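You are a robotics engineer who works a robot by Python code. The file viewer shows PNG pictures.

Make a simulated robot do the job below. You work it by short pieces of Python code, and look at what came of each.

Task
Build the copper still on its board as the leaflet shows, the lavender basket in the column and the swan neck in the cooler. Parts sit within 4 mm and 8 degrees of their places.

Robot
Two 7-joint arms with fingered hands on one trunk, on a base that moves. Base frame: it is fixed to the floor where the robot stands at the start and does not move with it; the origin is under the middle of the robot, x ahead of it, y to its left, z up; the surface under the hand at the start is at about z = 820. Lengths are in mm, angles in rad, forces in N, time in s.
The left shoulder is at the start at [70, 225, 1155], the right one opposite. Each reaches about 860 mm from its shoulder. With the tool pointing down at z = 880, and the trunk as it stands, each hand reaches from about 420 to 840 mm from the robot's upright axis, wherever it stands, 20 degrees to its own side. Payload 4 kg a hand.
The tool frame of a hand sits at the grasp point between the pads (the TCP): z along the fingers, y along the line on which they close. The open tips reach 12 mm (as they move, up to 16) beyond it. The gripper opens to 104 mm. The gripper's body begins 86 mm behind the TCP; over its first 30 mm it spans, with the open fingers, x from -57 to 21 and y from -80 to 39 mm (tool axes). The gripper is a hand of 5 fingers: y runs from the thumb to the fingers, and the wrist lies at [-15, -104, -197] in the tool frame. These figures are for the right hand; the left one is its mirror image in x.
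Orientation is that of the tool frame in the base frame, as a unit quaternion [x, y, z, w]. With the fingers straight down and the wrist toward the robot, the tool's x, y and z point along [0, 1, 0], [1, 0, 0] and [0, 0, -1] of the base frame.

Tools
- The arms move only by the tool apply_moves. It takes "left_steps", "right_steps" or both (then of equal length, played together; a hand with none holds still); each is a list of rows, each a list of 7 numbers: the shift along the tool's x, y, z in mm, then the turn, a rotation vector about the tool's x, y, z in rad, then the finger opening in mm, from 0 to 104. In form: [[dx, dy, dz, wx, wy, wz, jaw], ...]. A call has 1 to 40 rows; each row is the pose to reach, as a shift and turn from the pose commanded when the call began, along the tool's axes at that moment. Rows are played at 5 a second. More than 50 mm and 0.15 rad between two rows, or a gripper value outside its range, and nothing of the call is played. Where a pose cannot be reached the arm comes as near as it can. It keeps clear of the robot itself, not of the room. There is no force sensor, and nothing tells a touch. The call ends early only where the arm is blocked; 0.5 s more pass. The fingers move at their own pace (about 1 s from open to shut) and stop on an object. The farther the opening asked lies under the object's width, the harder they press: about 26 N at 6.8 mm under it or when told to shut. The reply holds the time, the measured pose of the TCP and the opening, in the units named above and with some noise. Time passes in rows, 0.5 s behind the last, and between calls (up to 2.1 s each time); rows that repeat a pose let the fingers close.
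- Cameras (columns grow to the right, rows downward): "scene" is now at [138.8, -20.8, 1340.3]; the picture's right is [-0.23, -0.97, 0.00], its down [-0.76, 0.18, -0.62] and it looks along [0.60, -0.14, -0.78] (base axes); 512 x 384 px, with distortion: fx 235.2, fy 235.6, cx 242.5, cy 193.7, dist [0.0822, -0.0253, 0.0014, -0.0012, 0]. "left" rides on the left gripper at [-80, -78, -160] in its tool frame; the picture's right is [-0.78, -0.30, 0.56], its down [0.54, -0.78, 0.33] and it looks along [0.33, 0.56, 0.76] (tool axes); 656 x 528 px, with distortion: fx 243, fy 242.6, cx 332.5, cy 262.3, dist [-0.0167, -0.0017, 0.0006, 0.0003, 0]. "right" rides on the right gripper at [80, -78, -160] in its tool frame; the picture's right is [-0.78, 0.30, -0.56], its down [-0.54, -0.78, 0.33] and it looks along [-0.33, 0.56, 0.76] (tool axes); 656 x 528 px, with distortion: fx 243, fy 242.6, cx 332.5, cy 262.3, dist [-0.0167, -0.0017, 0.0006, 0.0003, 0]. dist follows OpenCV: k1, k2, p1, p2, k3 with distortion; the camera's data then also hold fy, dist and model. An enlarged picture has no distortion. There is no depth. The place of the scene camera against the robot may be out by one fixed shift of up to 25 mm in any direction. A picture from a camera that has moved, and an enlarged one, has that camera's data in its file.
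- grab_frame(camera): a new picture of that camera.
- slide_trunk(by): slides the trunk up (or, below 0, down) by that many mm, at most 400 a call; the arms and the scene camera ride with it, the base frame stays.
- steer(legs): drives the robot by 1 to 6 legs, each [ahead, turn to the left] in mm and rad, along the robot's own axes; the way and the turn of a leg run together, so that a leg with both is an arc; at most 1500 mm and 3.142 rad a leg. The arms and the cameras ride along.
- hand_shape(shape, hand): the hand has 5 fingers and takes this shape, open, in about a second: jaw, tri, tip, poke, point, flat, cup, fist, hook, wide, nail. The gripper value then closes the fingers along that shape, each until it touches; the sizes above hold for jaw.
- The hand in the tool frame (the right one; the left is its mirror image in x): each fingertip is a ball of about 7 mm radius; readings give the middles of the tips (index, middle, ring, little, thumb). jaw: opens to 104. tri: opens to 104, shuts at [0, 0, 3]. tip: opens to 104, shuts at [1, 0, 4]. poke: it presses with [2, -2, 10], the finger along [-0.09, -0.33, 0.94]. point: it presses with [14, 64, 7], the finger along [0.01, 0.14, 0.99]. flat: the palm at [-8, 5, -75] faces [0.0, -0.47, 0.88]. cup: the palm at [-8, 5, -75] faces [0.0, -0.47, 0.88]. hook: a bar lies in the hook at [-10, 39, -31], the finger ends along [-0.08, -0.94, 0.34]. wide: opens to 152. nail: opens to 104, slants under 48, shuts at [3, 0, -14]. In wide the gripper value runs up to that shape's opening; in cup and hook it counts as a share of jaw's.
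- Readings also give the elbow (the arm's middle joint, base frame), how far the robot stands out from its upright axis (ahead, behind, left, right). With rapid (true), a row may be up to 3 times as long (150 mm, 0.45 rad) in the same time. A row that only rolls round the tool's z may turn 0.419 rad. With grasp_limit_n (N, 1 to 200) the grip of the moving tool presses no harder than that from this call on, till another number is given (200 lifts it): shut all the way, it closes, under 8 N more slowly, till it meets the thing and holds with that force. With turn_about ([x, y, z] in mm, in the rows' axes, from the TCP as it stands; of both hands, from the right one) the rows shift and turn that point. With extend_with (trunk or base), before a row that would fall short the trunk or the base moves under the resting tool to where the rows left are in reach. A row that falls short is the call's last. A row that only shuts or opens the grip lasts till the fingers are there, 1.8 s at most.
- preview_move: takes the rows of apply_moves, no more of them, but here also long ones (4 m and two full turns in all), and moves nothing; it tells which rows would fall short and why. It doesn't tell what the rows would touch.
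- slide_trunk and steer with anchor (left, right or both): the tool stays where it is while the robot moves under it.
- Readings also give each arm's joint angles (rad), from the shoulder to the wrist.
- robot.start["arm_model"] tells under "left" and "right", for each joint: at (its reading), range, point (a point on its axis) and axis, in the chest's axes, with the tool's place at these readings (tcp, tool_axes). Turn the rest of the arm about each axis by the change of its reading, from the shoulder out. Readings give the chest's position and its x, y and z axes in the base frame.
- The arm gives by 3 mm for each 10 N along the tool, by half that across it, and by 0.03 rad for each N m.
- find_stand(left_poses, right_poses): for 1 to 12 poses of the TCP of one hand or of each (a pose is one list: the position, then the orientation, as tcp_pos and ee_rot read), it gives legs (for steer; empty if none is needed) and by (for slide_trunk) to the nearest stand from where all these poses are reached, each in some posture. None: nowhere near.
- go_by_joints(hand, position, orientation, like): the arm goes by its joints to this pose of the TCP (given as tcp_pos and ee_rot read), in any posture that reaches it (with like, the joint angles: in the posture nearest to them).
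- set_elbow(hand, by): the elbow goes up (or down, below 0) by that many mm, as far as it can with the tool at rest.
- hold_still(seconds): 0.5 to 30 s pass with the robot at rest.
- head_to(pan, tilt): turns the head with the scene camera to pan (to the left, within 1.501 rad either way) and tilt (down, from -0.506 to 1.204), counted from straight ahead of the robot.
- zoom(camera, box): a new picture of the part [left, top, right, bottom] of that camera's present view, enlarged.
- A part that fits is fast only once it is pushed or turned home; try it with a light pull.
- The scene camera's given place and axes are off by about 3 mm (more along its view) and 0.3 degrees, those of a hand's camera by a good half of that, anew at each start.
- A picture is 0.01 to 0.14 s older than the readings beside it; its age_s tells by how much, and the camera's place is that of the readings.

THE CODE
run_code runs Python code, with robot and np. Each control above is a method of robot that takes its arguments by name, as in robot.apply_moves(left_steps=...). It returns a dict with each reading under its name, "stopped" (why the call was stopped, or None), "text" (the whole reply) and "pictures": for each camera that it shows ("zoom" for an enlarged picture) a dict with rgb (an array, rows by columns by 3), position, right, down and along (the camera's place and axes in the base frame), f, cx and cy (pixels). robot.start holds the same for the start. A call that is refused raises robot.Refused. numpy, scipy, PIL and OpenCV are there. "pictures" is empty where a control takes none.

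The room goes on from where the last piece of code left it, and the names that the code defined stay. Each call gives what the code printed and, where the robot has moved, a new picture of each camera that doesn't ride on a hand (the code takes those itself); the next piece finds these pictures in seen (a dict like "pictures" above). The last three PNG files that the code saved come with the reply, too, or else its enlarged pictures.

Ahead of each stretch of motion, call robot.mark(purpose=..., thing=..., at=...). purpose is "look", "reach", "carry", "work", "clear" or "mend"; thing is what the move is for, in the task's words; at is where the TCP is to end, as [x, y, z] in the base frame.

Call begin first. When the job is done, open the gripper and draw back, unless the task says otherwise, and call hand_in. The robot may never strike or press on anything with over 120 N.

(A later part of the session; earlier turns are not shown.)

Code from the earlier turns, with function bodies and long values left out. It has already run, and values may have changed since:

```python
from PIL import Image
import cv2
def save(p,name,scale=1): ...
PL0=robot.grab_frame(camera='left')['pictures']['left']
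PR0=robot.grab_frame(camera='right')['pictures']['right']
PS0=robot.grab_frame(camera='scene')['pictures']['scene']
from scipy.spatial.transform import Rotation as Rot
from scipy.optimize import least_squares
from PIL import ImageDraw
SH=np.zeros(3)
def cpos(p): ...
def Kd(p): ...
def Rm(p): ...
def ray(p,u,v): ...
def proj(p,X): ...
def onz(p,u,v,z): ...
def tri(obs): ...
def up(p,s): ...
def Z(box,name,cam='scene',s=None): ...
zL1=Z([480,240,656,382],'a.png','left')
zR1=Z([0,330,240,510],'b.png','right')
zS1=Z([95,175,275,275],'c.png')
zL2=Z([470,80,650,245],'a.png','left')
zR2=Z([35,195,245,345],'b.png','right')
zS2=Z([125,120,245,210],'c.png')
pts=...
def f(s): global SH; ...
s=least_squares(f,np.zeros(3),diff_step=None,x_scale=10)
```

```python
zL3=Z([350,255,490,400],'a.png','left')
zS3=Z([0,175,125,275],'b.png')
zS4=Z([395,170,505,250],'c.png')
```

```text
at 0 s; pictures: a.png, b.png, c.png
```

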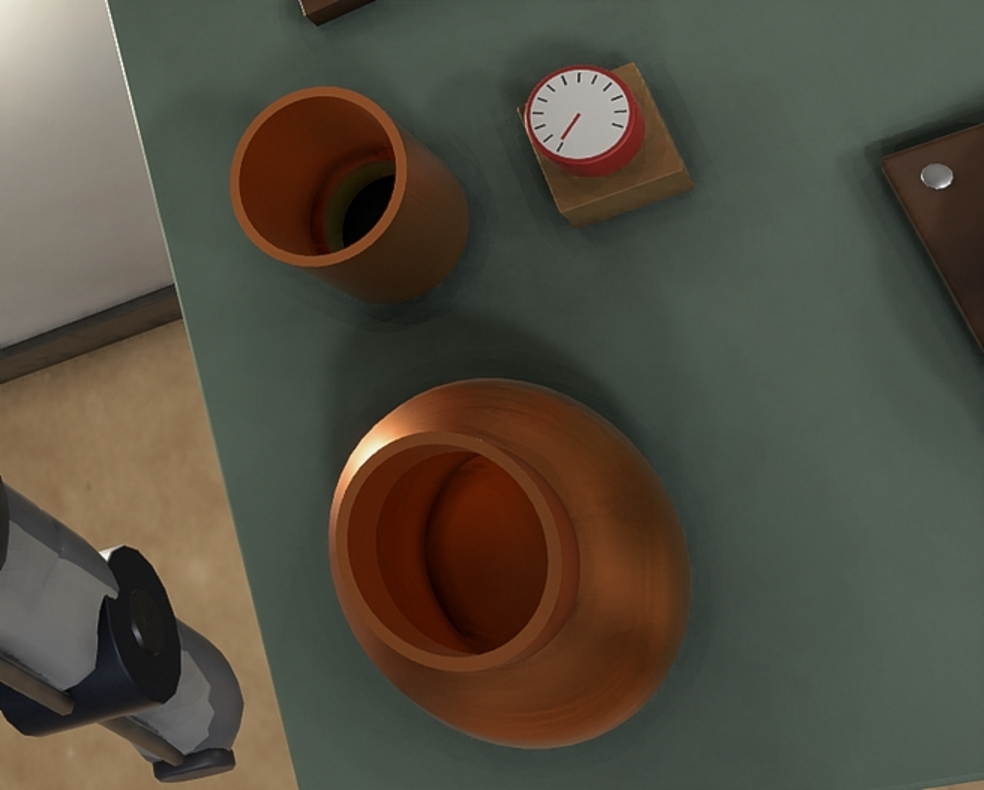

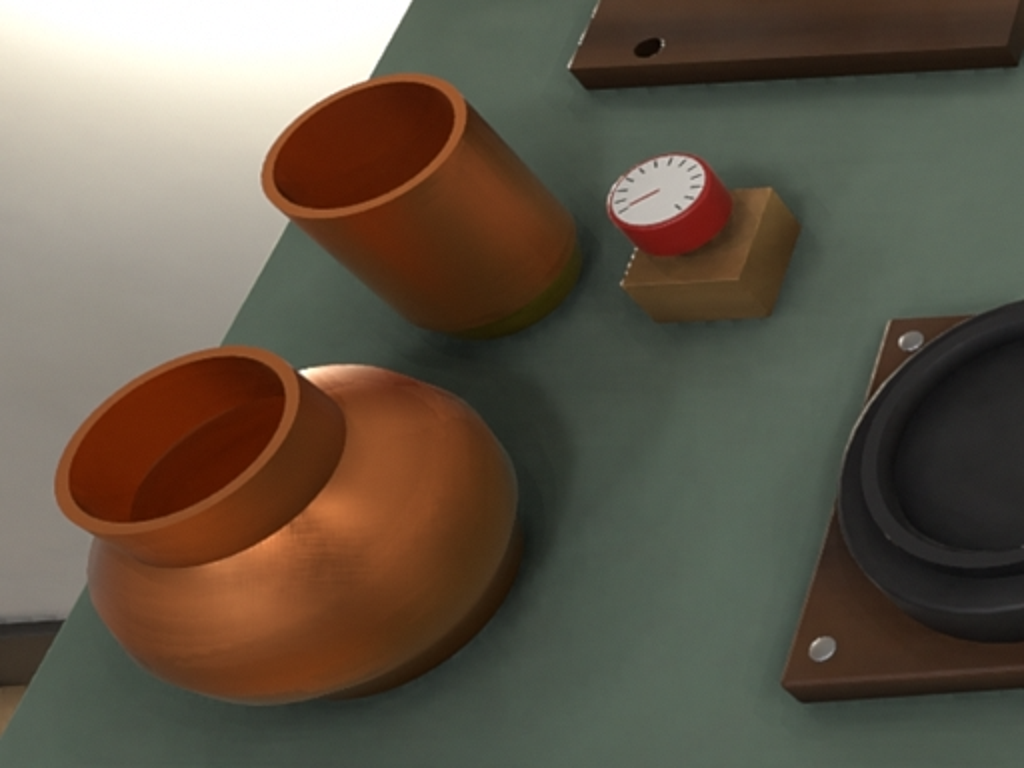

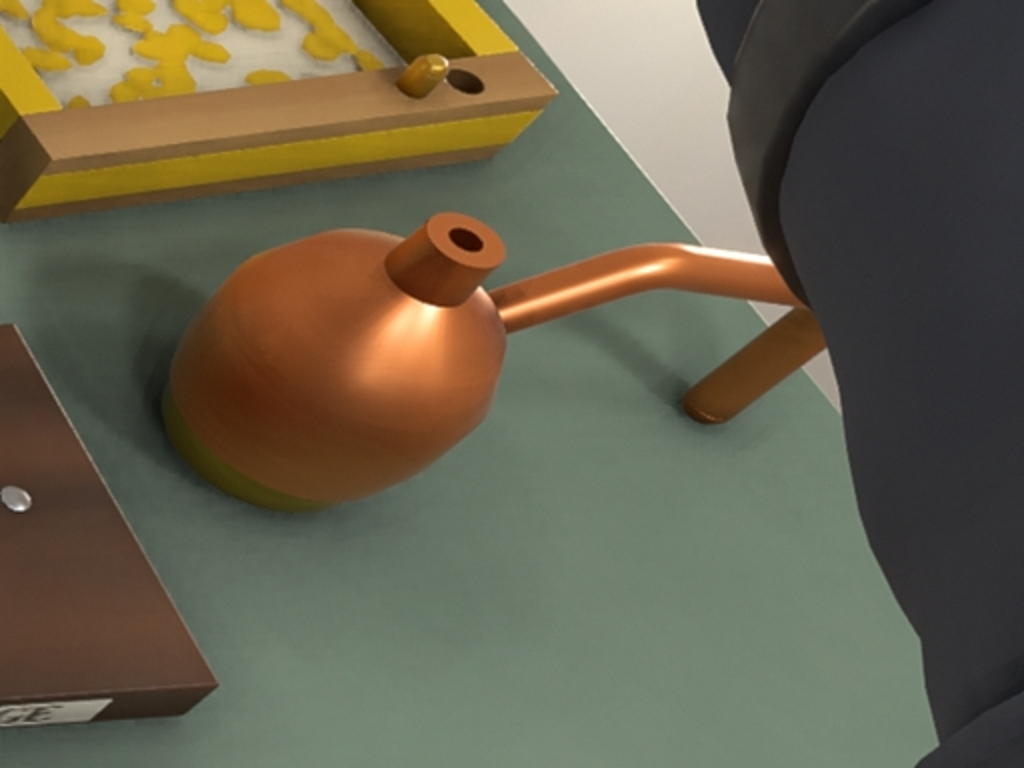

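```python
from scipy.ndimage import map_coordinates, gaussian_filter
def circ(c,r,n=90,a0=0,a1=360):
    a=np.radians(np.linspace(a0,a1,n,endpoint=(a1-a0)<360)); return np.c_[c[0]+r*np.cos(a),c[1]+r*np.sin(a),np.full(n,c[2])]
def fitpts(obs,x0,fixz=None,fixr=None):
    # obs: list of (p, [(u,v)...]); fit horizontal circle
    R=[(cpos(p),np.array([ray(p,u,v) for u,v in uv])) for p,uv in obs]
    def g(x):
        z=x[2] if fixz is None else fixz; r=x[3] if fixr is None else fixr
        o=[]
        for c,d in R:
            P=c+d*((z-c[2])/d[:,2])[:,None]; o+=list(np.hypot(P[:,0]-x[0],P[:,1]-x[1])-r)
        o+=[1e-4*(x[2]-z),1e-4*(x[3]-r)]
        return np.array(o)
    s=least_squares(g,x0,loss='soft_l1',f_scale=0.3)
    x=s.x.copy()
    if fixz is not None:x[2]=fixz
    if fixr is not None:x[3]=fixr
    return x,float(np.median(np.abs(s.fun)))
def snap(p,x,w=5,a0=0,a1=360,n=90,sig=1.2):
    im=gaussian_filter(np.array(p['rgb'],float),(sig,sig,0))
    P=proj(p,circ(x[:3],x[3],n,a0,a1)); P2=proj(p,circ(x[:3],x[3]+.5,n,a0,a1)); T=proj(p,circ(x[:3],x[3],n,a0+.5,a1+.5))-P
    N=np.c_[T[:,1],-T[:,0]];N/=np.linalg.norm(N,axis=1)[:,None]
    t=np.arange(-w,w+.01,.25);out=[]
    for q,nn in zip(P,N):
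        if not(w<q[0]<im.shape[1]-w and w<q[1]<im.shape[0]-w): continue
        S=q+t[:,None]*nn
        v=np.array([map_coordinates(im[:,:,k],[S[:,1],S[:,0]],order=1) for k in range(3)])
        g=np.linalg.norm(v[:,4:]-v[:,:-4],axis=0); i=g.argmax()
        if 0<i<len(g)-1 and g[i]>1.0: out.append(S[i+2])
    return out
def fitc(ps,x0,w=(5,3,2.5),**kw):
    x=np.array(x0,float)
    for ww in w:
        obs=[]
        for p in ps:
            if isinstance(p,tuple): obs.append((p[0],snap(p[0],x,ww,p[1],p[2])))
            else: obs.append((p,snap(p,x,ww)))
        x,e=fitpts([o for o in obs if len(o[1])],x,**kw)
    return x,e
def draw(p,name,circs=(),pts=(),lines=()):
    im=Image.fromarray(np.array(p['rgb']).astype(np.uint8));d=ImageDraw.Draw(im)
    for x in circs:
        for q in proj(p,circ(x[:3],x[3],72)): d.ellipse([q[0]-1,q[1]-1,q[0]+1,q[1]+1],fill=(0,255,0))
    for X in pts:
        q=proj(p,X)[0]; d.line([q[0]-6,q[1],q[0]+6,q[1]],fill=(0,255,255));d.line([q[0],q[1]-6,q[0],q[1]+6],fill=(0,255,255))
    for L in lines:
        q=proj(p,L); d.line([tuple(a) for a in q],fill=(255,255,0))
    im.save(name)
np.set_printoptions(suppress=True,precision=2,linewidth=150)
M={}
def both(name,obs,x0,**kw):
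    x,e=fitpts(obs,x0,**kw); x2,e2=fitc([o[0] for o in obs],x,w=(3,2.5),**kw); M[name]=x2; print(name,x,round(e,2),x2,round(e2,2))
both('potO',[(zL3,[(336,540),(440,432),(565,565),(460,669),(380,638)]),(zS3,[(56,485),(235,347),(300,400),(130,533),(220,497),(130,385)])],[450,350,900,28])
both('potI',[(zL3,[(349,540),(440,445),(549,565),(460,656)]),(zS3,[(69,485),(235,357),(286,400),(130,521)])],[450,350,900,25])
both('colO',[(zL3,[(231,180),(320,87),(407,175),(320,266)]),(zS3,[(262,178),(410,74),(467,112),(320,218)])],[550,350,900,28])
both('colI',[(zL3,[(240,180),(320,96),(396,175),(320,255)]),(zS3,[(273,178),(410,82),(455,112),(320,208)])],[550,350,900,25])
both('thO',[(zL3,[(526,115),(580,66),(634,112),(580,163)]),(zS3,[(608,205),(675,154),(709,178),(640,229)])],[550,280,870,14])
both('seatI',[(zL1,[(273,335),(470,189),(752,385),(555,530),(380,483)]),(zS1,[(107,450),(245,333),(308,385),(175,503)])],[450,170,850,40])
both('seatO',[(zL1,[(249,335),(470,172),(555,550),(380,505)]),(zS1,[(93,450),(322,385),(175,518)])],[450,170,850,40])
both('cupI',[(zR1,[(140,167),(250,245),(0,415),(80,407),(0,216)]),(zS1,[(424,340),(510,262),(490,389),(553,360)])],[430,50,900,28])
both('ringO',[(zR1,[(264,385),(410,272),(468,320),(325,438)]),(zS1,[(613,418),(675,365),(730,412),(667,468)])],[420,-20,830,22])
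both('ringI',[(zR1,[(277,385),(410,283),(456,320),(325,426)]),(zS1,[(622,418),(675,373),(722,412),(667,459)])],[420,-20,830,22])
draw(zL3,'a.png',[M[k] for k in M]);draw(zS3,'b.png',[M[k] for k in M]);draw(zS1,'c.png',[M[k] for k in M])
```

```text
potO [461.28 351.35 898.96  27.35] 0.13 [461.18 351.27 899.49  27.56] 0.08
potI [460.86 350.86 899.88  24.24] 0.11 [461.19 351.32 899.53  24.44] 0.11
colO [569.04 340.93 885.52  27.47] 0.08 [569.39 341.15 885.57  27.59] 0.15
colI [568.97 340.86 885.97  24.32] 0.07 [569.3  341.18 885.69  24.4 ] 0.17
thO [556.4  270.18 857.14  14.71] 0.14 [555.84 270.34 857.44  14.39] 0.16
seatI [445.93 158.31 852.31  38.19] 0.32 [445.78 158.58 852.95  38.47] 0.14
seatO [446.07 158.26 851.33  42.97] 0.03 [445.91 158.56 852.37  42.81] 0.14
cupI [425.56  37.32 904.83  27.26] 0.17 [425.68  37.4  904.71  27.16] 0.2
ringO [416.13 -17.31 832.15  23.63] 0.12 [416.22 -17.16 833.03  23.42] 0.08
ringI [416.1  -17.49 832.19  20.28] 0.08 [416.17 -17.13 832.92  20.39] 0.14
at 0 s; pictures: a.png, b.png, c.png
```

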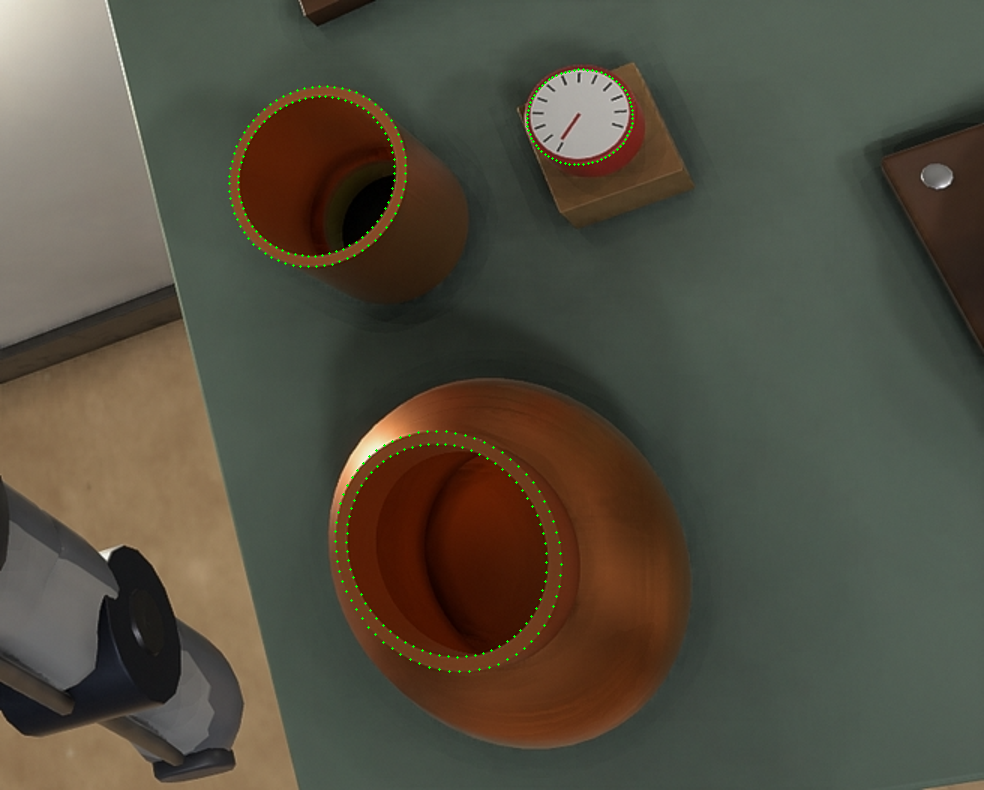

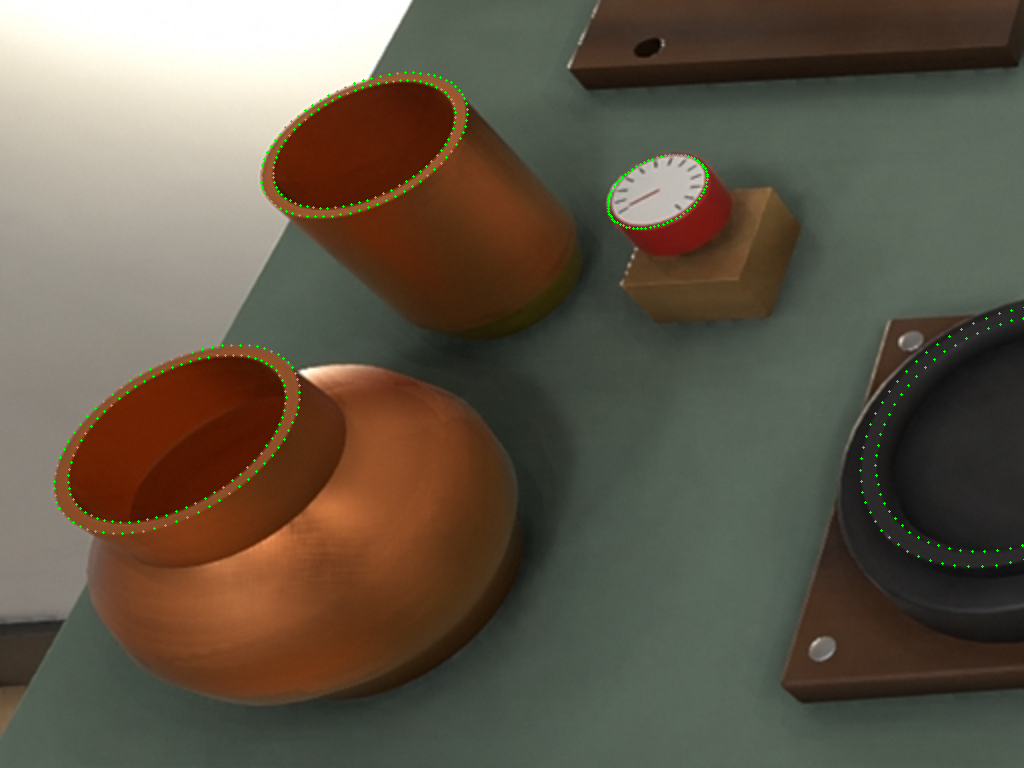

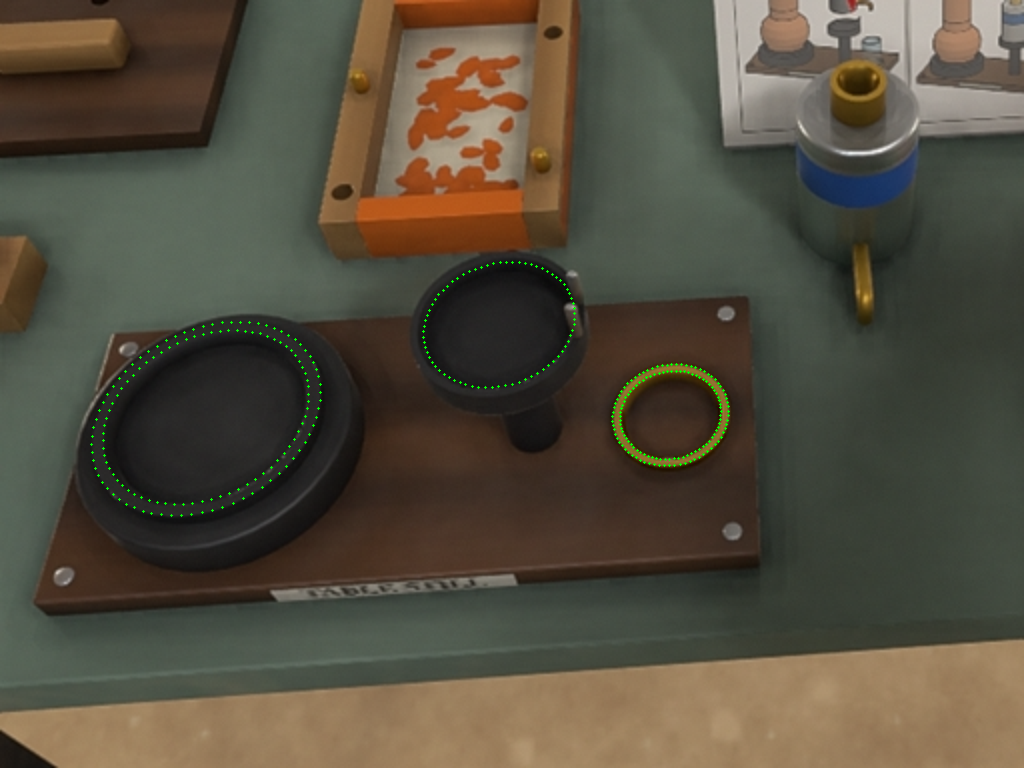

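```python
zS5=Z([205,158,290,222],'a.png')
zR5=Z([150,335,250,415],'b.png','right')
zS6=Z([335,160,400,208],'c.png')
```

```text
at 0 s; pictures: a.png, b.png, c.png
```

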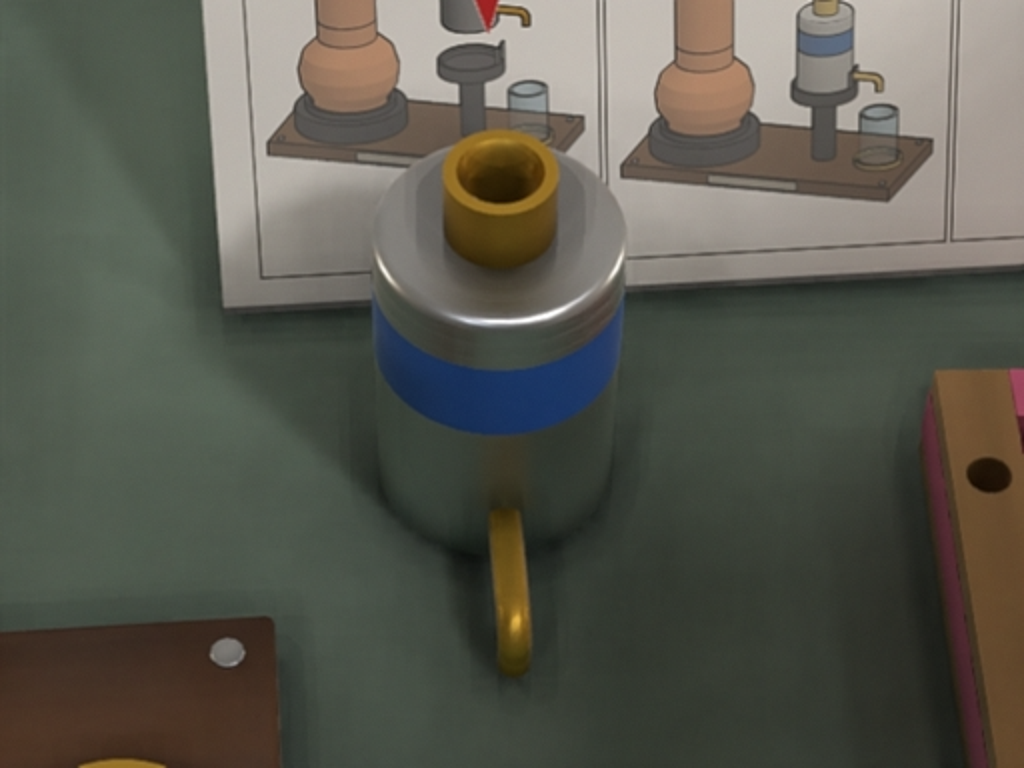

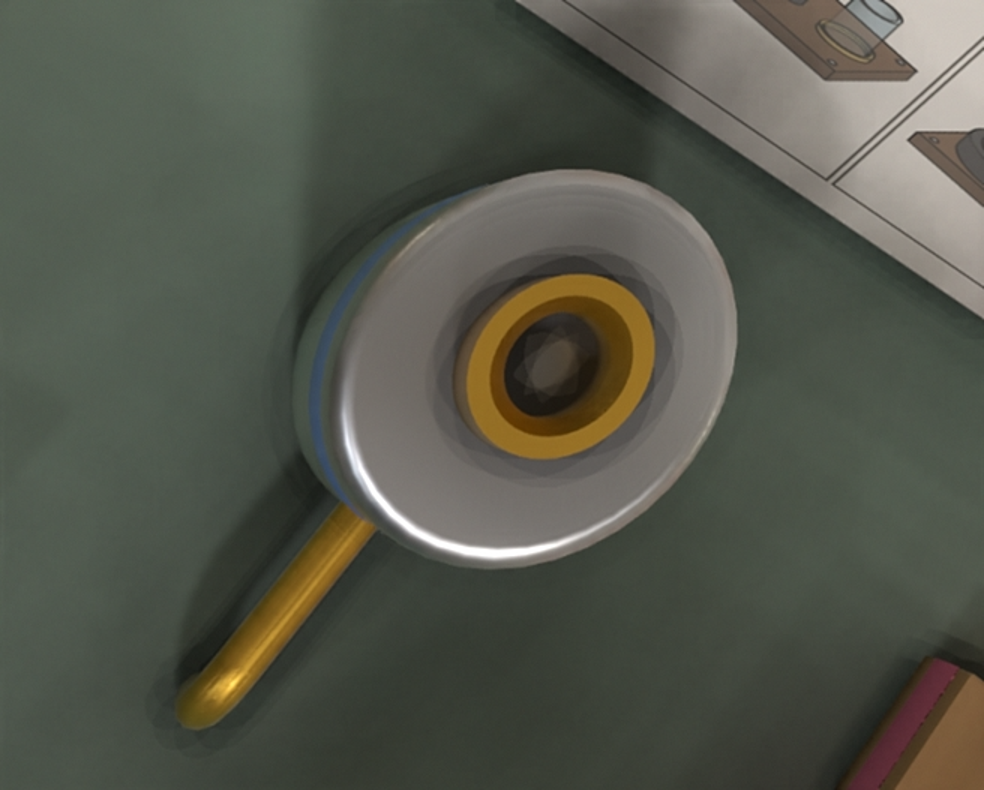

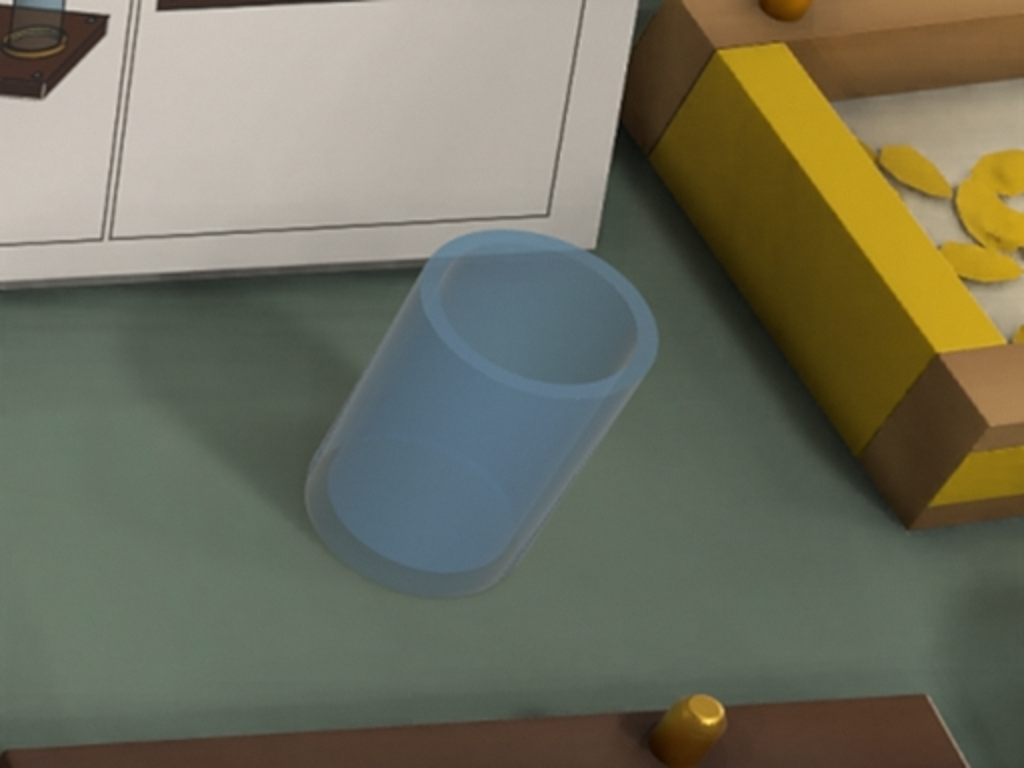

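```python
zR6=Z([300,430,400,510],'a.png','right')
zS7=Z([160,195,235,251],'b.png')
zS8=Z([305,133,355,171],'c.png')
```

```text
at 0 s; pictures: a.png, b.png, c.png
```

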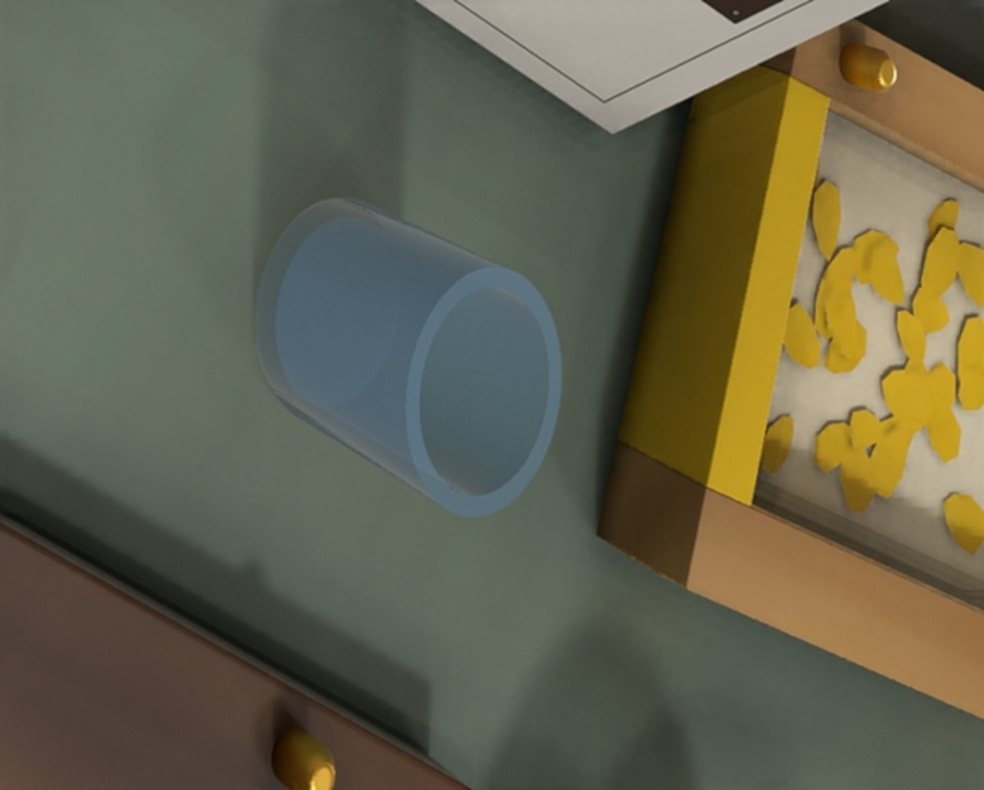

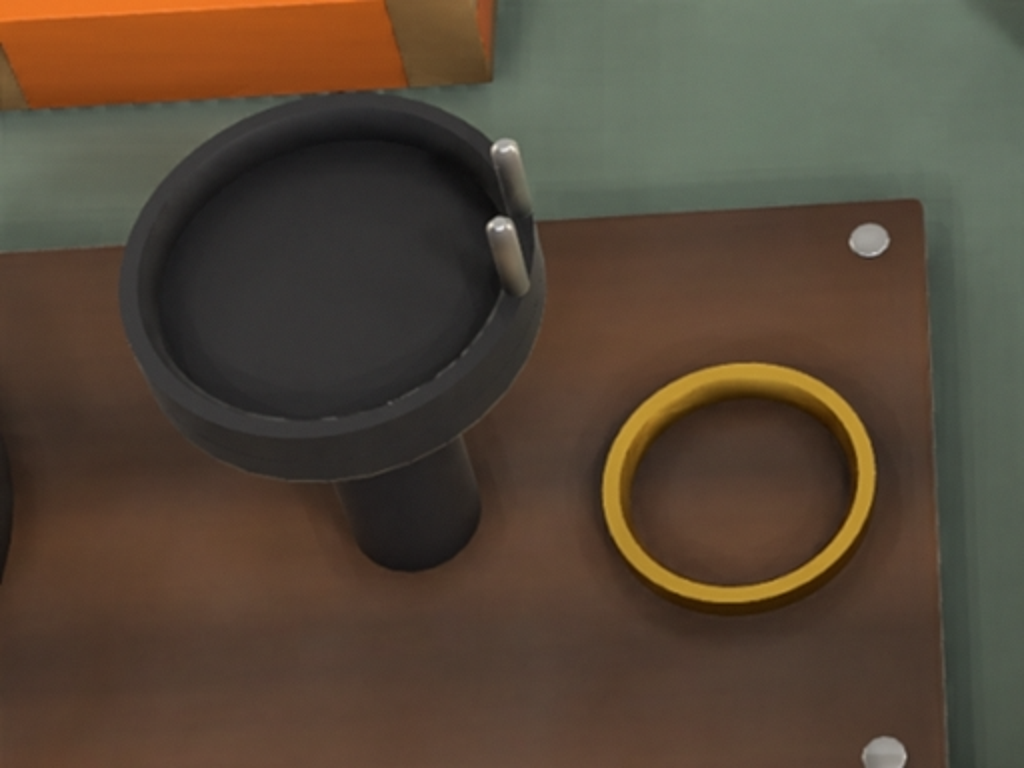

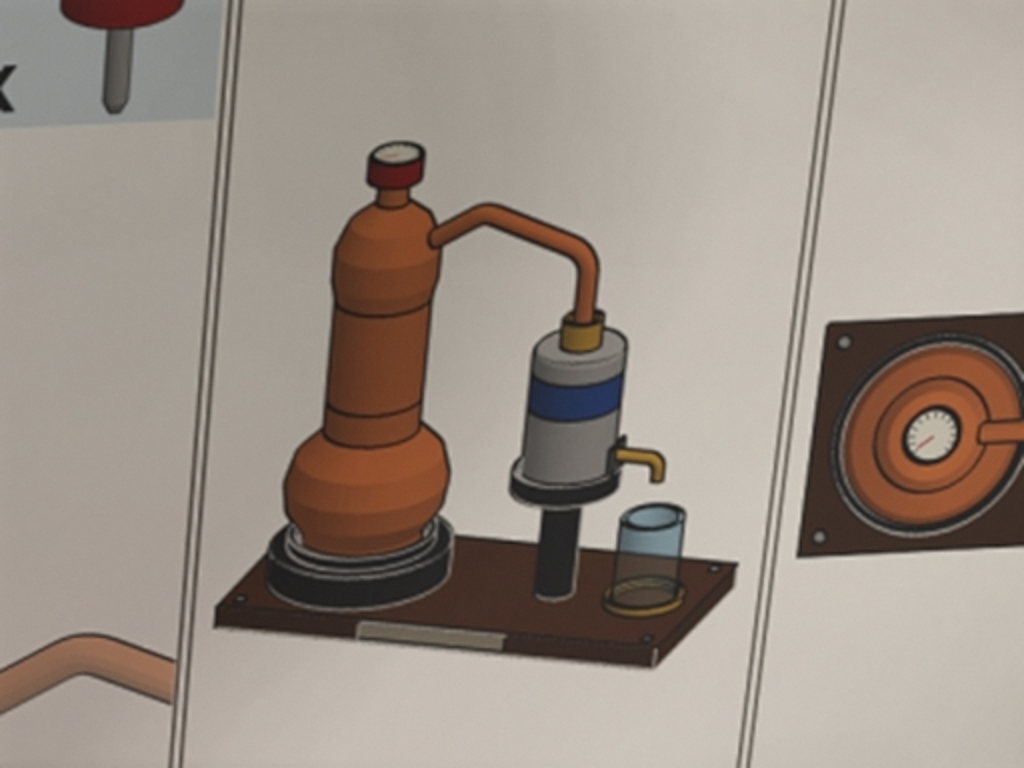

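```python
both('inletO',[(zS5,[(443,175),(500,131),(558,172),(500,215)]),(zR5,[(467,385),(575,274),(655,350),(545,459)])],[510,-100,905,11])
both('inletI',[(zS5,[(456,172),(500,139),(545,172),(500,203)]),(zR5,[(490,380),(572,296),(633,353),(548,436)])],[510,-100,905,8])
both('glassO',[(zS6,[(420,285),(500,230),(657,338),(580,398)]),(zR6,[(406,410),(495,267),(562,380),(472,517)])],[470,-390,865,18])
both('glassI',[(zS6,[(440,288),(505,245),(637,337),(572,383)]),(zR6,[(420,405),(492,286),(549,382),(475,496)])],[470,-390,865,15])
both('baskO',[(zS2,[(482,185),(560,139),(610,172),(535,222)]),(zL2,[(225,200),(345,119),(389,150),(270,228)]),(zR2,[(754,170),(805,133),(878,195),(828,234)])],[735,8,850,20])
def foot(p,uv,c,z0=815,r0=20):
    R=np.array([ray(p,u,v) for u,v in uv]);o=cpos(p)
    def g(x):
        P=o+R*((x[0]-o[2])/R[:,2])[:,None]; return np.hypot(P[:,0]-c[0],P[:,1]-c[1])-x[1]
    s=least_squares(g,[z0,r0]); return s.x,np.abs(s.fun).max()
print('glass foot',foot(zS6,[(306,495),(330,551),(380,585),(440,598),(490,588)],M['glassO']),foot(zR6,[(257,320),(275,245),(330,198),(266,375)],M['glassO']))
print('basket foot',foot(zS2,[(500,260),(550,288),(600,275),(622,240)],M['baskO']),foot(zL2,[(227,270),(265,294),(330,278),(377,230)],M['baskO']))
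print('col foot',foot(zS3,[(480,338),(530,326),(570,293),(582,260)],M['colO']))
print('col body low',foot(zS3,[(420,326),(450,332),(500,320),(545,291),(577,240)],M['colO']))
print('pot foot',foot(zS3,[(345,699),(420,676),(480,629),(522,550)],M['potO']))
print('pot neck low',foot(zS3,[(135,557),(180,567),(250,547),(310,501),(345,435)],M['potO']))
print('cooler foot',foot(zS5,[(382,490),(420,530),(470,547),(550,540),(600,503)],M['inletO']))
print('cooler band lo',foot(zS5,[(378,362),(420,415),(495,433),(570,411),(617,355)],M['inletO']))
print('cooler band hi',foot(zS5,[(374,297),(420,350),(500,370),(570,353),(622,295)],M['inletO']))
print('inlet lo',foot(zS5,[(446,236),(470,260),(500,267),(535,257),(556,230)],M['inletO']))
print('cup floor',foot(zS7,[(160,280),(210,195),(280,152),(360,139),(440,155)],M['cupI'],895,27))
print('ring floor',foot(zS7,[(632,490),(660,428),(745,397),(820,418),(850,470)],M['ringI'],828,20))
print('seat floor',foot(zL1,[(285,320),(330,245),(460,205),(600,240),(700,315),(726,390),(690,467),(560,520)],M['seatI'],845,36))
print('pins',tri([(zS7,505,148),(zR1,200,327)]),tri([(zS7,500,226),(zR1,130,391)]))
print('spout',tri([(zS5,515,640),(zR5,205,703)]),tri([(zS5,506,515),(zR5,356,517)]))
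print('leaflet',tri([(zS5,223,308),(zR2,727,643)]),tri([(zS6,596,248),(zR6,613,133)]),tri([(PS0,215.5,59),(PR0,310,196)]))
print('frame foot',tri([(zS2,264,709),(zL2,372,765)]),tri([(zS6,912,527),(zR6,598,535)]))
print('block',tri([(zS3,621,286),(zL3,562,213)]),tri([(zS3,740,280),(zL3,685,169)]),tri([(zS3,771,188),(zL3,634,63)]),tri([(zS3,768,318),(zL3,694,187)]))
```

```text
inletO [ 508.48 -117.81  909.86   11.64] 0.23 [ 508.45 -118.03  910.     11.65] 0.1
inletI [ 508.42 -117.7   910.47    8.85] 0.21 [ 508.38 -117.52  910.62    8.87] 0.18
glassO [ 303.16 -244.66 1307.54  268.88] 0.2 [ 303.16 -244.66 1307.54  268.88] 0.0
glassI [ 452.34 -426.48  866.62   15.17] 0.3 [ 452.32 -426.82  866.65   15.19] 0.05
baskO [735.41   7.48 847.12  23.36] 0.06 [735.24   7.83 847.89  23.34] 0.24
glass foot (array([993.35,  43.51]), np.float64(5.3114667440788)) (array([1299.5 ,  263.62]), np.float64(0.0))
basket foot (array([815.64,  22.91]), np.float64(0.09997395740461457)) (array([815.04,  23.05]), np.float64(0.37058000638044675))
col foot (array([810.25,  21.67]), np.float64(0.5355809058155216))
col body low (array([823.33,  26.98]), np.float64(0.2500477121182847))
pot foot (array([810.65,  34.7 ]), np.float64(0.19602866082399828))
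pot neck low (array([810.7 ,  62.38]), np.float64(19.789486687627964))
cooler foot (array([820.06,  27.99]), np.float64(1.1710711576599806))
cooler band lo (array([780.2 ,  52.26]), np.float64(16.28402170932287))
cooler band hi (array([800.14,  55.23]), np.float64(15.815185877574919))
inlet lo (array([843.52,  39.88]), np.float64(6.958015428534466))
cup floor (array([899.53,  27.34]), np.float64(0.45676391025353524))
ring floor (array([828.81,  19.04]), np.float64(0.40836485512864584))
seat floor (array([846.38,  36.15]), np.float64(0.8731758554302331))
pins (array([427.13,   8.26, 923.52]), [0.34182840950901827, 0.34182840950897003]) (array([412.75,  10.4 , 924.06]), [0.22220932628884396, 0.22220932628884266])
spout (array([ 453.57, -108.26,  825.91]), [0.38309665103169177, 0.38309665103167984]) (array([ 482.  , -113.01,  831.33]), [0.17654317417094878, 0.17654317417098073])
leaflet (array([565.7 , -65.54, 817.73]), [0.37391652969787625, 0.3739165296978678]) (array([ 497.04, -484.47,  821.07]), [1.0731238003733887, 1.0731238003736032]) (array([ 721.95,  -95.42, 1077.06]), [2.750073348411752, 2.750073348411694])
frame foot (array([544.58, 119.4 , 810.92]), [0.24952483773481865, 0.24952483773489487]) (array([ 430.52, -505.3 ,  816.18]), [0.8880559537874979, 0.8880559537874796])
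block (array([541.  , 290.53, 833.14]), [0.16600818203275186, 0.16600818203278478]) (array([535.61, 254.6 , 832.34]), [0.2474598532375478, 0.24745985323760106]) (array([571.01, 249.19, 833.45]), [0.16426163242052064, 0.16426163242049543]) (array([535.74, 255.41, 810.87]), [0.5679506679326659, 0.5679506679325549])
at 0 s; pictures: none, as the robot has not moved
```

```python
both('glassO',[(zS6,[(420,285),(500,230),(657,338),(580,398)]),(zR6,[(406,410),(495,267),(562,380),(472,517)])],[452,-426,866,18])
print('glass foot',foot(zS6,[(306,495),(330,551),(380,585),(440,598),(490,588)],M['glassO'],818,18),foot(zR6,[(257,320),(275,245),(330,198),(266,375)],M['glassO'],818,18))
print('pot neck low',foot(zS3,[(135,557),(180,567),(250,547),(310,501),(345,435)],M['potO'],882,27))
print('cooler band lo',foot(zS5,[(378,362),(420,415),(495,433),(570,411),(617,355)],M['inletO'],860,25))
print('cooler band hi',foot(zS5,[(374,297),(420,350),(500,370),(570,353),(622,295)],M['inletO'],880,25))
print('inlet lo',foot(zS5,[(446,236),(470,260),(500,267),(535,257),(556,230)],M['inletO'],897,11))
print('knob lo',foot(zS2,[(513,120),(530,130),(551,118)],M['baskO'],875,7), 'top',fitpts([(zS2,[(506,83),(525,71),(545,81),(526,93)]),(zL2,[(286,83),(320,54),(338,62),(305,90)]),(zR2,[(815,133),(834,120),(854,137),(835,151)])],[735,8,890,7]))
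print('back edge',onz(zS2,0,188,814),onz(zS2,800,152,814),onz(zL2,0,305,814),onz(zL2,520,0,814),onz(zR2,712,0,814),onz(zR2,984,228,814))
print('front edge',onz(zS1,0,688,813),onz(zS1,1024,618,813))
print('corner', tri([(PS0,68.5,143.5),(PL0,339,211),(PR0,52,69.5)]))
zS9=Z([200,30,410,190],'a.png')
zR9=Z([250,170,400,290],'b.png','right')
zL9=Z([540,0,656,150],'c.png','left')
```

```text
glassO [ 452.28 -426.16  866.78   18.17] 0.16 [ 452.3  -426.79  866.67   18.22] 0.04
glass foot (array([812.73,  17.84]), np.float64(2.0023279228819817)) (array([814.47,  17.61]), np.float64(0.20671133479392623))
pot neck low (array([880.1 ,  27.08]), np.float64(0.3246390299113422))
cooler band lo (array([858.64,  26.02]), np.float64(1.5158695646839497))
cooler band hi (array([879.82,  26.47]), np.float64(1.217086050975798))
inlet lo (array([894.13,  11.3 ]), np.float64(0.9596579648728163))
knob lo (array([874.69,   6.71]), np.float64(0.23946706409779317)) top (array([735.  ,   7.59, 889.51,   6.87]), 0.11272917766564428)
back edge [820.77 216.1  814.  ] [771.91 -89.24 814.  ] [802.67  88.23 814.  ] [770.24 -96.3  814.  ] [803.68  93.88 814.  ] [780.12 -56.09 814.  ]
front edge [370.08 242.65 813.  ] [ 309.3  -134.78  813.  ]
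corner (array([850.76, 382.91, 809.13]), [0.5624617012453683, 1.0356892584402895, 0.8045281068748136])
at 0 s; pictures: a.png, b.png, c.png
```

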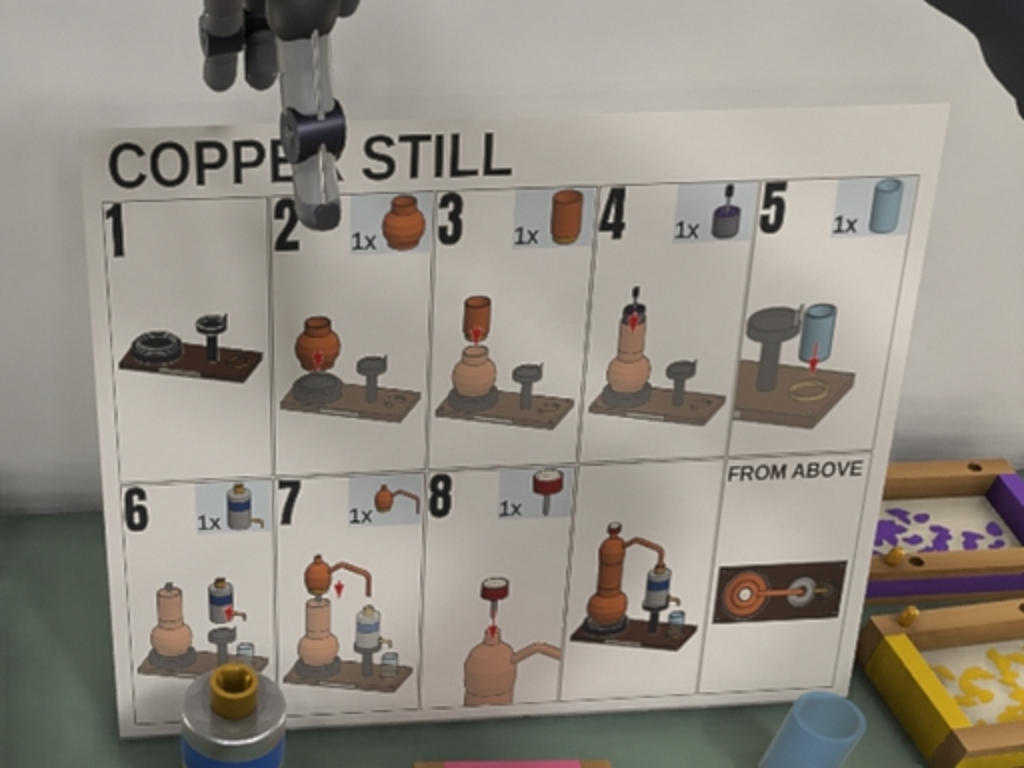

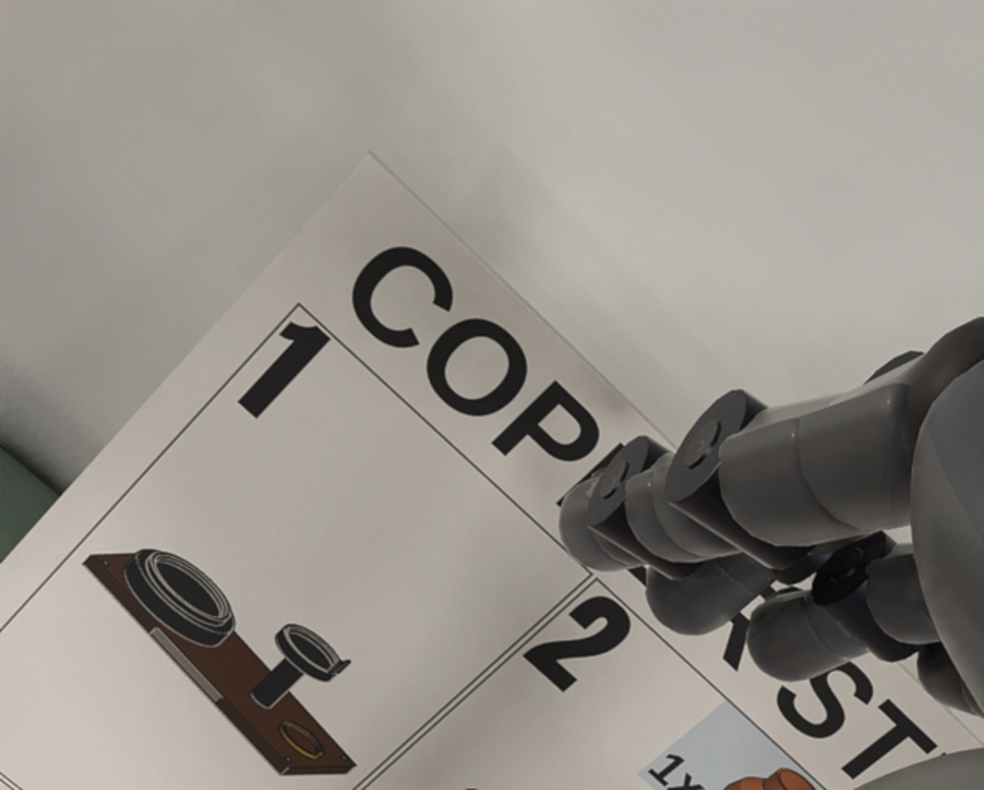

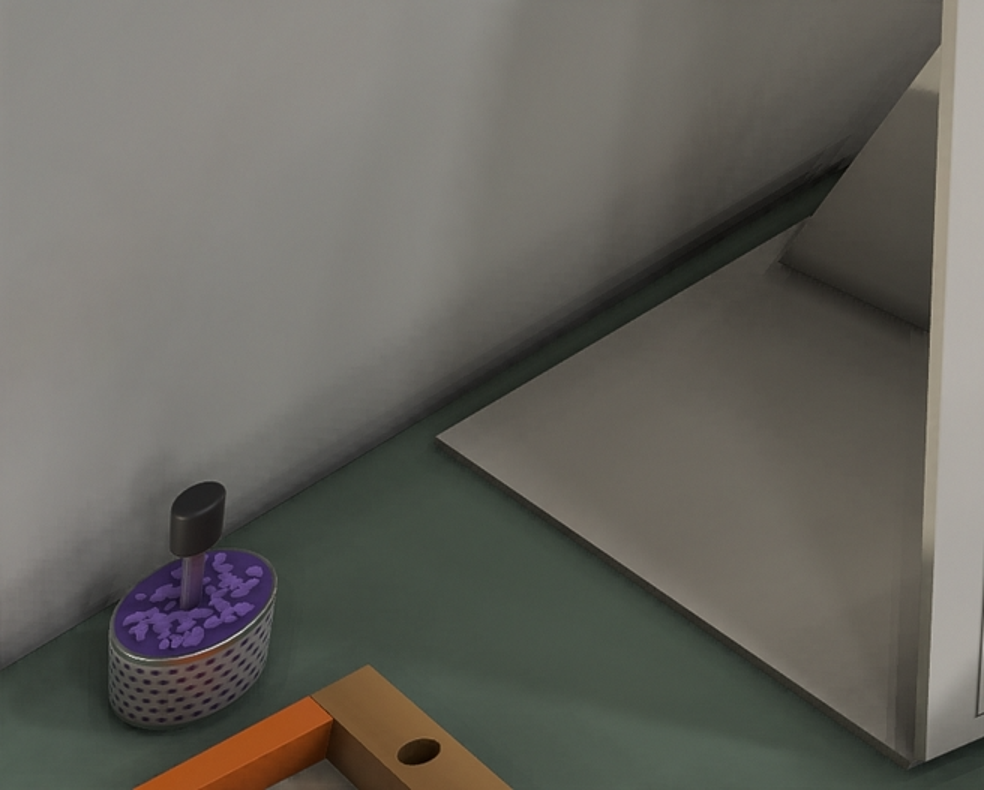

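```python
import time
EX=np.array([np.cos(np.radians(-9.25)),np.sin(np.radians(-9.25)),0]); EY=np.array([-EX[1],EX[0],0])
for q in (onz(zL3,0,383,0),onz(zL3,182,318,0),onz(zS3,0,688,0)): print('skirting',q,q@EX)
print('table back',np.array([803,90,0])@EX,'basket',M['baskO'][:3]@EX)
print('leaflet TL',tri([(zS9,103,202),(zR9,298,304)]),tri([(zS9,79,129),(zR9,371,151)]))
AM=robot.start['arm_model']
def fk(side,q,full=False):
    m=AM[side];R=np.eye(3);t=np.zeros(3);P=[];A=[]
    for i in range(7):
        a=np.array(m['axis'][i]);a=a/np.linalg.norm(a);p=np.array(m['point'][i])
        P.append(R@p+t);A.append(R@a)
        Ri=Rot.from_rotvec(a*(q[i]-m['at'][i])).as_matrix()
        t=R@(p-Ri@p)+t;R=R@Ri
    T=R@np.array(m['tcp'])+t; Rt=R@np.array(m['tool_axes']).T
    return (T,Rt,np.array(P),np.array(A)) if full else (T,Rt)
def ik(side,pos,R,q0,chest=np.array([0,0,1155.])):
    rg=np.array(AM[side]['range']);q0=np.clip(q0,rg[:,0]+.03,rg[:,1]-.03)
    def g(q):
        T,Rt=fk(side,q); return np.r_[T+chest-pos,300*Rot.from_matrix(Rt@R.T).as_rotvec(),0.5*(q-q0)]
    s=least_squares(g,q0,bounds=(rg[:,0]+.02,rg[:,1]-.02)); return s.x,np.linalg.norm(s.fun[:6])
R0=np.array([[0,1,0],[1,0,0],[0,0,-1.]]).T
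def ori(yaw=0,roll=0,pitch=0):
    # yaw about base z (deg), roll about tool y (closing axis), pitch about tool x
    return Rot.from_euler('z',yaw,degrees=True).as_matrix()@R0@Rot.from_euler('y',roll,degrees=True).as_matrix()@Rot.from_euler('x',pitch,degrees=True).as_matrix()
ST=robot.start
def pose(side): return np.array(ST[side+'_tcp_pos'],float),Rot.from_quat(ST[side+'_ee_rot']).as_matrix()
def row(p0,R0_,p,R,g): return list(R0_.T@(np.array(p,float)-p0))+list(Rot.from_matrix(R0_.T@R).as_rotvec())+[float(g)]
def prev(side,wps):
    p0,Ra=pose(side); r=robot.preview_move(**{side+'_steps':[row(p0,Ra,p,R,80) for p,R in wps]}); print(r['text'])
for yaw in (0,-20,-40,-60):
    print('yaw',yaw); prev('left',[([461,351,960],ori(yaw)),([461,351,893],ori(yaw)),([461,351,945],ori(yaw)),([446,158,945],ori(yaw)),([446,158,926],ori(yaw)),([569,341,960],ori(yaw)),([569,341,870],ori(yaw)),([446,158,1020],ori(yaw)),([735,8,885],ori(yaw)),([446,158,1110],ori(yaw))])
```

```text
skirting [933.71 972.77   0.  ] 765.2063148124901
skirting [895.15 739.04   0.  ] 764.7155235546379
skirting [ 965.29 1199.85    0.  ] 759.8741683342937
table back 778.091251443522 basket 724.4174198082771
leaflet TL (array([ 700.32,  -97.15, 1054.05]), [0.5912130436443422, 0.5912130436443718]) (array([ 719.72,  -91.01, 1080.2 ]), [0.7238438236246199, 0.723843823624632])
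yaw 0
every row is in reach
left fingertips at the last pose, as now bent (base frame): [[503.0, 152.0, 1108.0], [504.0, 169.0, 1107.0], [505.0, 186.0, 1111.0], [502.0, 201.0, 1130.0], [386.0, 158.0, 1109.0]]
yaw -20
every row is in reach
left fingertips at the last pose, as now bent (base frame): [[498.0, 133.0, 1108.0], [504.0, 148.0, 1107.0], [511.0, 164.0, 1111.0], [514.0, 179.0, 1130.0], [390.0, 179.0, 1109.0]]
yaw -40
every row is in reach
left fingertips at the last pose, as now bent (base frame): [[486.0, 116.0, 1108.0], [497.0, 129.0, 1107.0], [509.0, 141.0, 1111.0], [517.0, 155.0, 1130.0], [400.0, 196.0, 1109.0]]
yaw -60
every row is in reach
left fingertips at the last pose, as now bent (base frame): [[469.0, 105.0, 1108.0], [484.0, 113.0, 1107.0], [499.0, 120.0, 1111.0], [511.0, 130.0, 1130.0], [416.0, 210.0, 1109.0]]
at 0 s; pictures: scene
```

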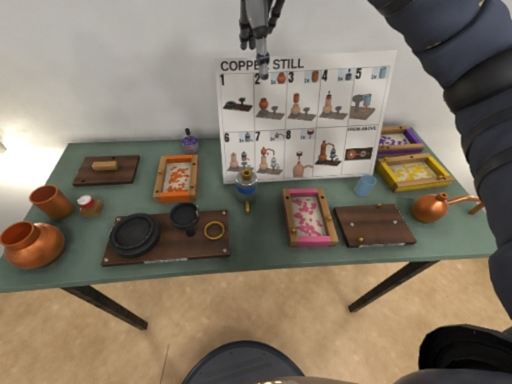

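```python
from scipy.spatial.transform import Slerp
CMD={s:(pose(s)[0],R0.copy(),104.) for s in ('left','right')}
LOG=[]
def upd(r):
    global ST
    ST=r; LOG.append({k:v for k,v in r.items() if k not in('pictures',)})
    if r.get('stopped'): print('STOPPED',r['stopped'])
    return r
def status(side):
    p,R=pose(side); pc,Rc,g=CMD[side]
    print(side,'t',ST['t'],'tcp',p,'err',p-pc,'rot err deg',np.degrees(Rot.from_matrix(R@Rc.T).as_rotvec()),'gap',ST[side+'_finger_gap'],'elbow',ST[side+'_elbow'],'chest',ST['chest position'])
def dense(start,wps,blend):
    # wps: (p,R,g); returns dense list with rounded corners
    W=[start]+list(wps); V=[np.r_[np.array(w[0],float),Rot.from_matrix(w[1]@start[1].T).as_rotvec(),w[2]] for w in W]
    L=lambda d: max(np.linalg.norm(d[:3]),330*np.linalg.norm(d[3:6]),0.5*abs(d[6]),1e-6)
    out=[V[0]]
    def seg(a,b):
        n=max(2,int(L(b-a)));out.extend([a+(b-a)*t for t in np.linspace(0,1,n+1)[1:]])
    cur=V[0]
    for i in range(1,len(V)-1):
        b=blend[i-1] if hasattr(blend,'__len__') else blend
        d0=V[i]-V[i-1];d1=V[i+1]-V[i]
        a=V[i]-d0*min(b/L(d0),.5 if i>1 else .9); c=V[i]+d1*min(b/L(d1),.5 if i<len(V)-2 else .9)
        seg(cur,a)
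        for t in np.linspace(0,1,41)[1:]: out.append((1-t)**2*a+2*t*(1-t)*V[i]+t*t*c)
        cur=c
    seg(cur,V[-1]); out=np.array(out)
    s=np.r_[0,np.cumsum([L(d) for d in np.diff(out,axis=0)])]
    return out,s
def plan(side,wps,v=40,acc=12,blend=40,n=None):
    st=CMD[side]; D,s=dense(st,wps,blend); S=s[-1]
    vm=min(v,np.sqrt(acc*S)); ta=vm/acc; T=S/vm+ta
    if n is None: n=max(1,int(np.ceil(T)))
    P=[]
    for k in range(1,n+1):
        t=T*k/n
        d=.5*acc*t*t if t<ta else (S-.5*acc*(T-t)**2 if t>T-ta else .5*acc*ta*ta+vm*(t-ta))
        x=np.array([np.interp(d,s,D[:,j]) for j in range(7)])
        P.append((x[:3],Rot.from_rotvec(x[3:6]).as_matrix()@st[1],float(np.clip(x[6],0,104))))
    return P
def rows(side,P): return [row(CMD[side][0],CMD[side][1],*w) for w in P]
def play(left=None,right=None,**kw):
    a={}; Ps={'left':left,'right':right}; n=max(len(P) for P in Ps.values() if P)
    for s,P in Ps.items():
        if P: a[s+'_steps']=rows(s,list(P)+[P[-1]]*(n-len(P)))
    r=upd(robot.apply_moves(**a,**kw))
    for s,P in Ps.items():
        if P: CMD[s]=P[-1]; status(s)
    t=r['text']
    extra=[l for l in t.split('\n') if not any(l.startswith(k) for k in('t:','left_','right_','trunk','robot x','stands','chest','head'))]
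    if extra: print(extra)
    return r
def check(left=None,right=None):
    a={s+'_steps':rows(s,P) for s,P in (('left',left),('right',right)) if P}
    print(robot.preview_move(**a)['text'])
def tips(side):
    p,R=pose(side); return np.array(ST[side+'_fingertips'])@R.T+p
def G(cam):
    p=robot.grab_frame(camera=cam)['pictures'][cam]; p['cam']=cam; return p
robot.mark(purpose='reach',thing='copper pot',at=[461,351,894])
r=upd(robot.hand_shape(shape='tri',hand='left')); print(r['text'])
pl=G('left'); save(pl,'a.png',1.6)
```

```text
t: 0.9
left_tcp_pos: [487.7, 337.7, 1085.5]
left_ee_rot: [0.706, 0.708, 0.0, 0.0]
left_finger_gap: 102.1
left_shape: tri
left_fingertips: [[-7.5, 58.5, 2.9], [9.6, 59.0, 4.4], [24.4, -7.5, -50.3], [35.9, -9.4, -55.4], [0.7, -59.0, 2.3]]
left_joint angles: [0.934, 1.038, -0.288, 2.07, 1.131, -1.84, 0.595]
left_elbow: [223.3, 505.4, 1067.6]
right_tcp_pos: [569.2, -142.7, 1136.9]
right_ee_rot: [0.707, 0.707, 0.0, 0.0]
right_finger_gap: 103.4
right_shape: jaw
right_fingertips: [[6.0, 58.1, 3.2], [-10.6, 58.9, 3.9], [-27.5, 58.9, 0.7], [-42.9, 57.1, -19.2], [-0.2, -59.2, 2.7]]
right_joint angles: [1.571, 0.585, -0.991, 1.754, -2.07, 1.822, -2.192]
right_elbow: [355.7, -392.7, 1165.4]
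trunk travel left (down, up): [-650.0, 290.0]
robot x, y, heading: [-1.3, -1.7, -0.003]
stands out: [647.0, 270.0, 587.0, 471.0]
chest position: [0.4, -0.5, 1155.2]
chest axes: [[1.0, 0.0, -0.0001], [0.0, 1.0, -0.0001], [0.0001, 0.0001, 1.0]]
head pan, tilt: [-0.23, 0.901]
at 1 s; pictures: scene, a.png
```

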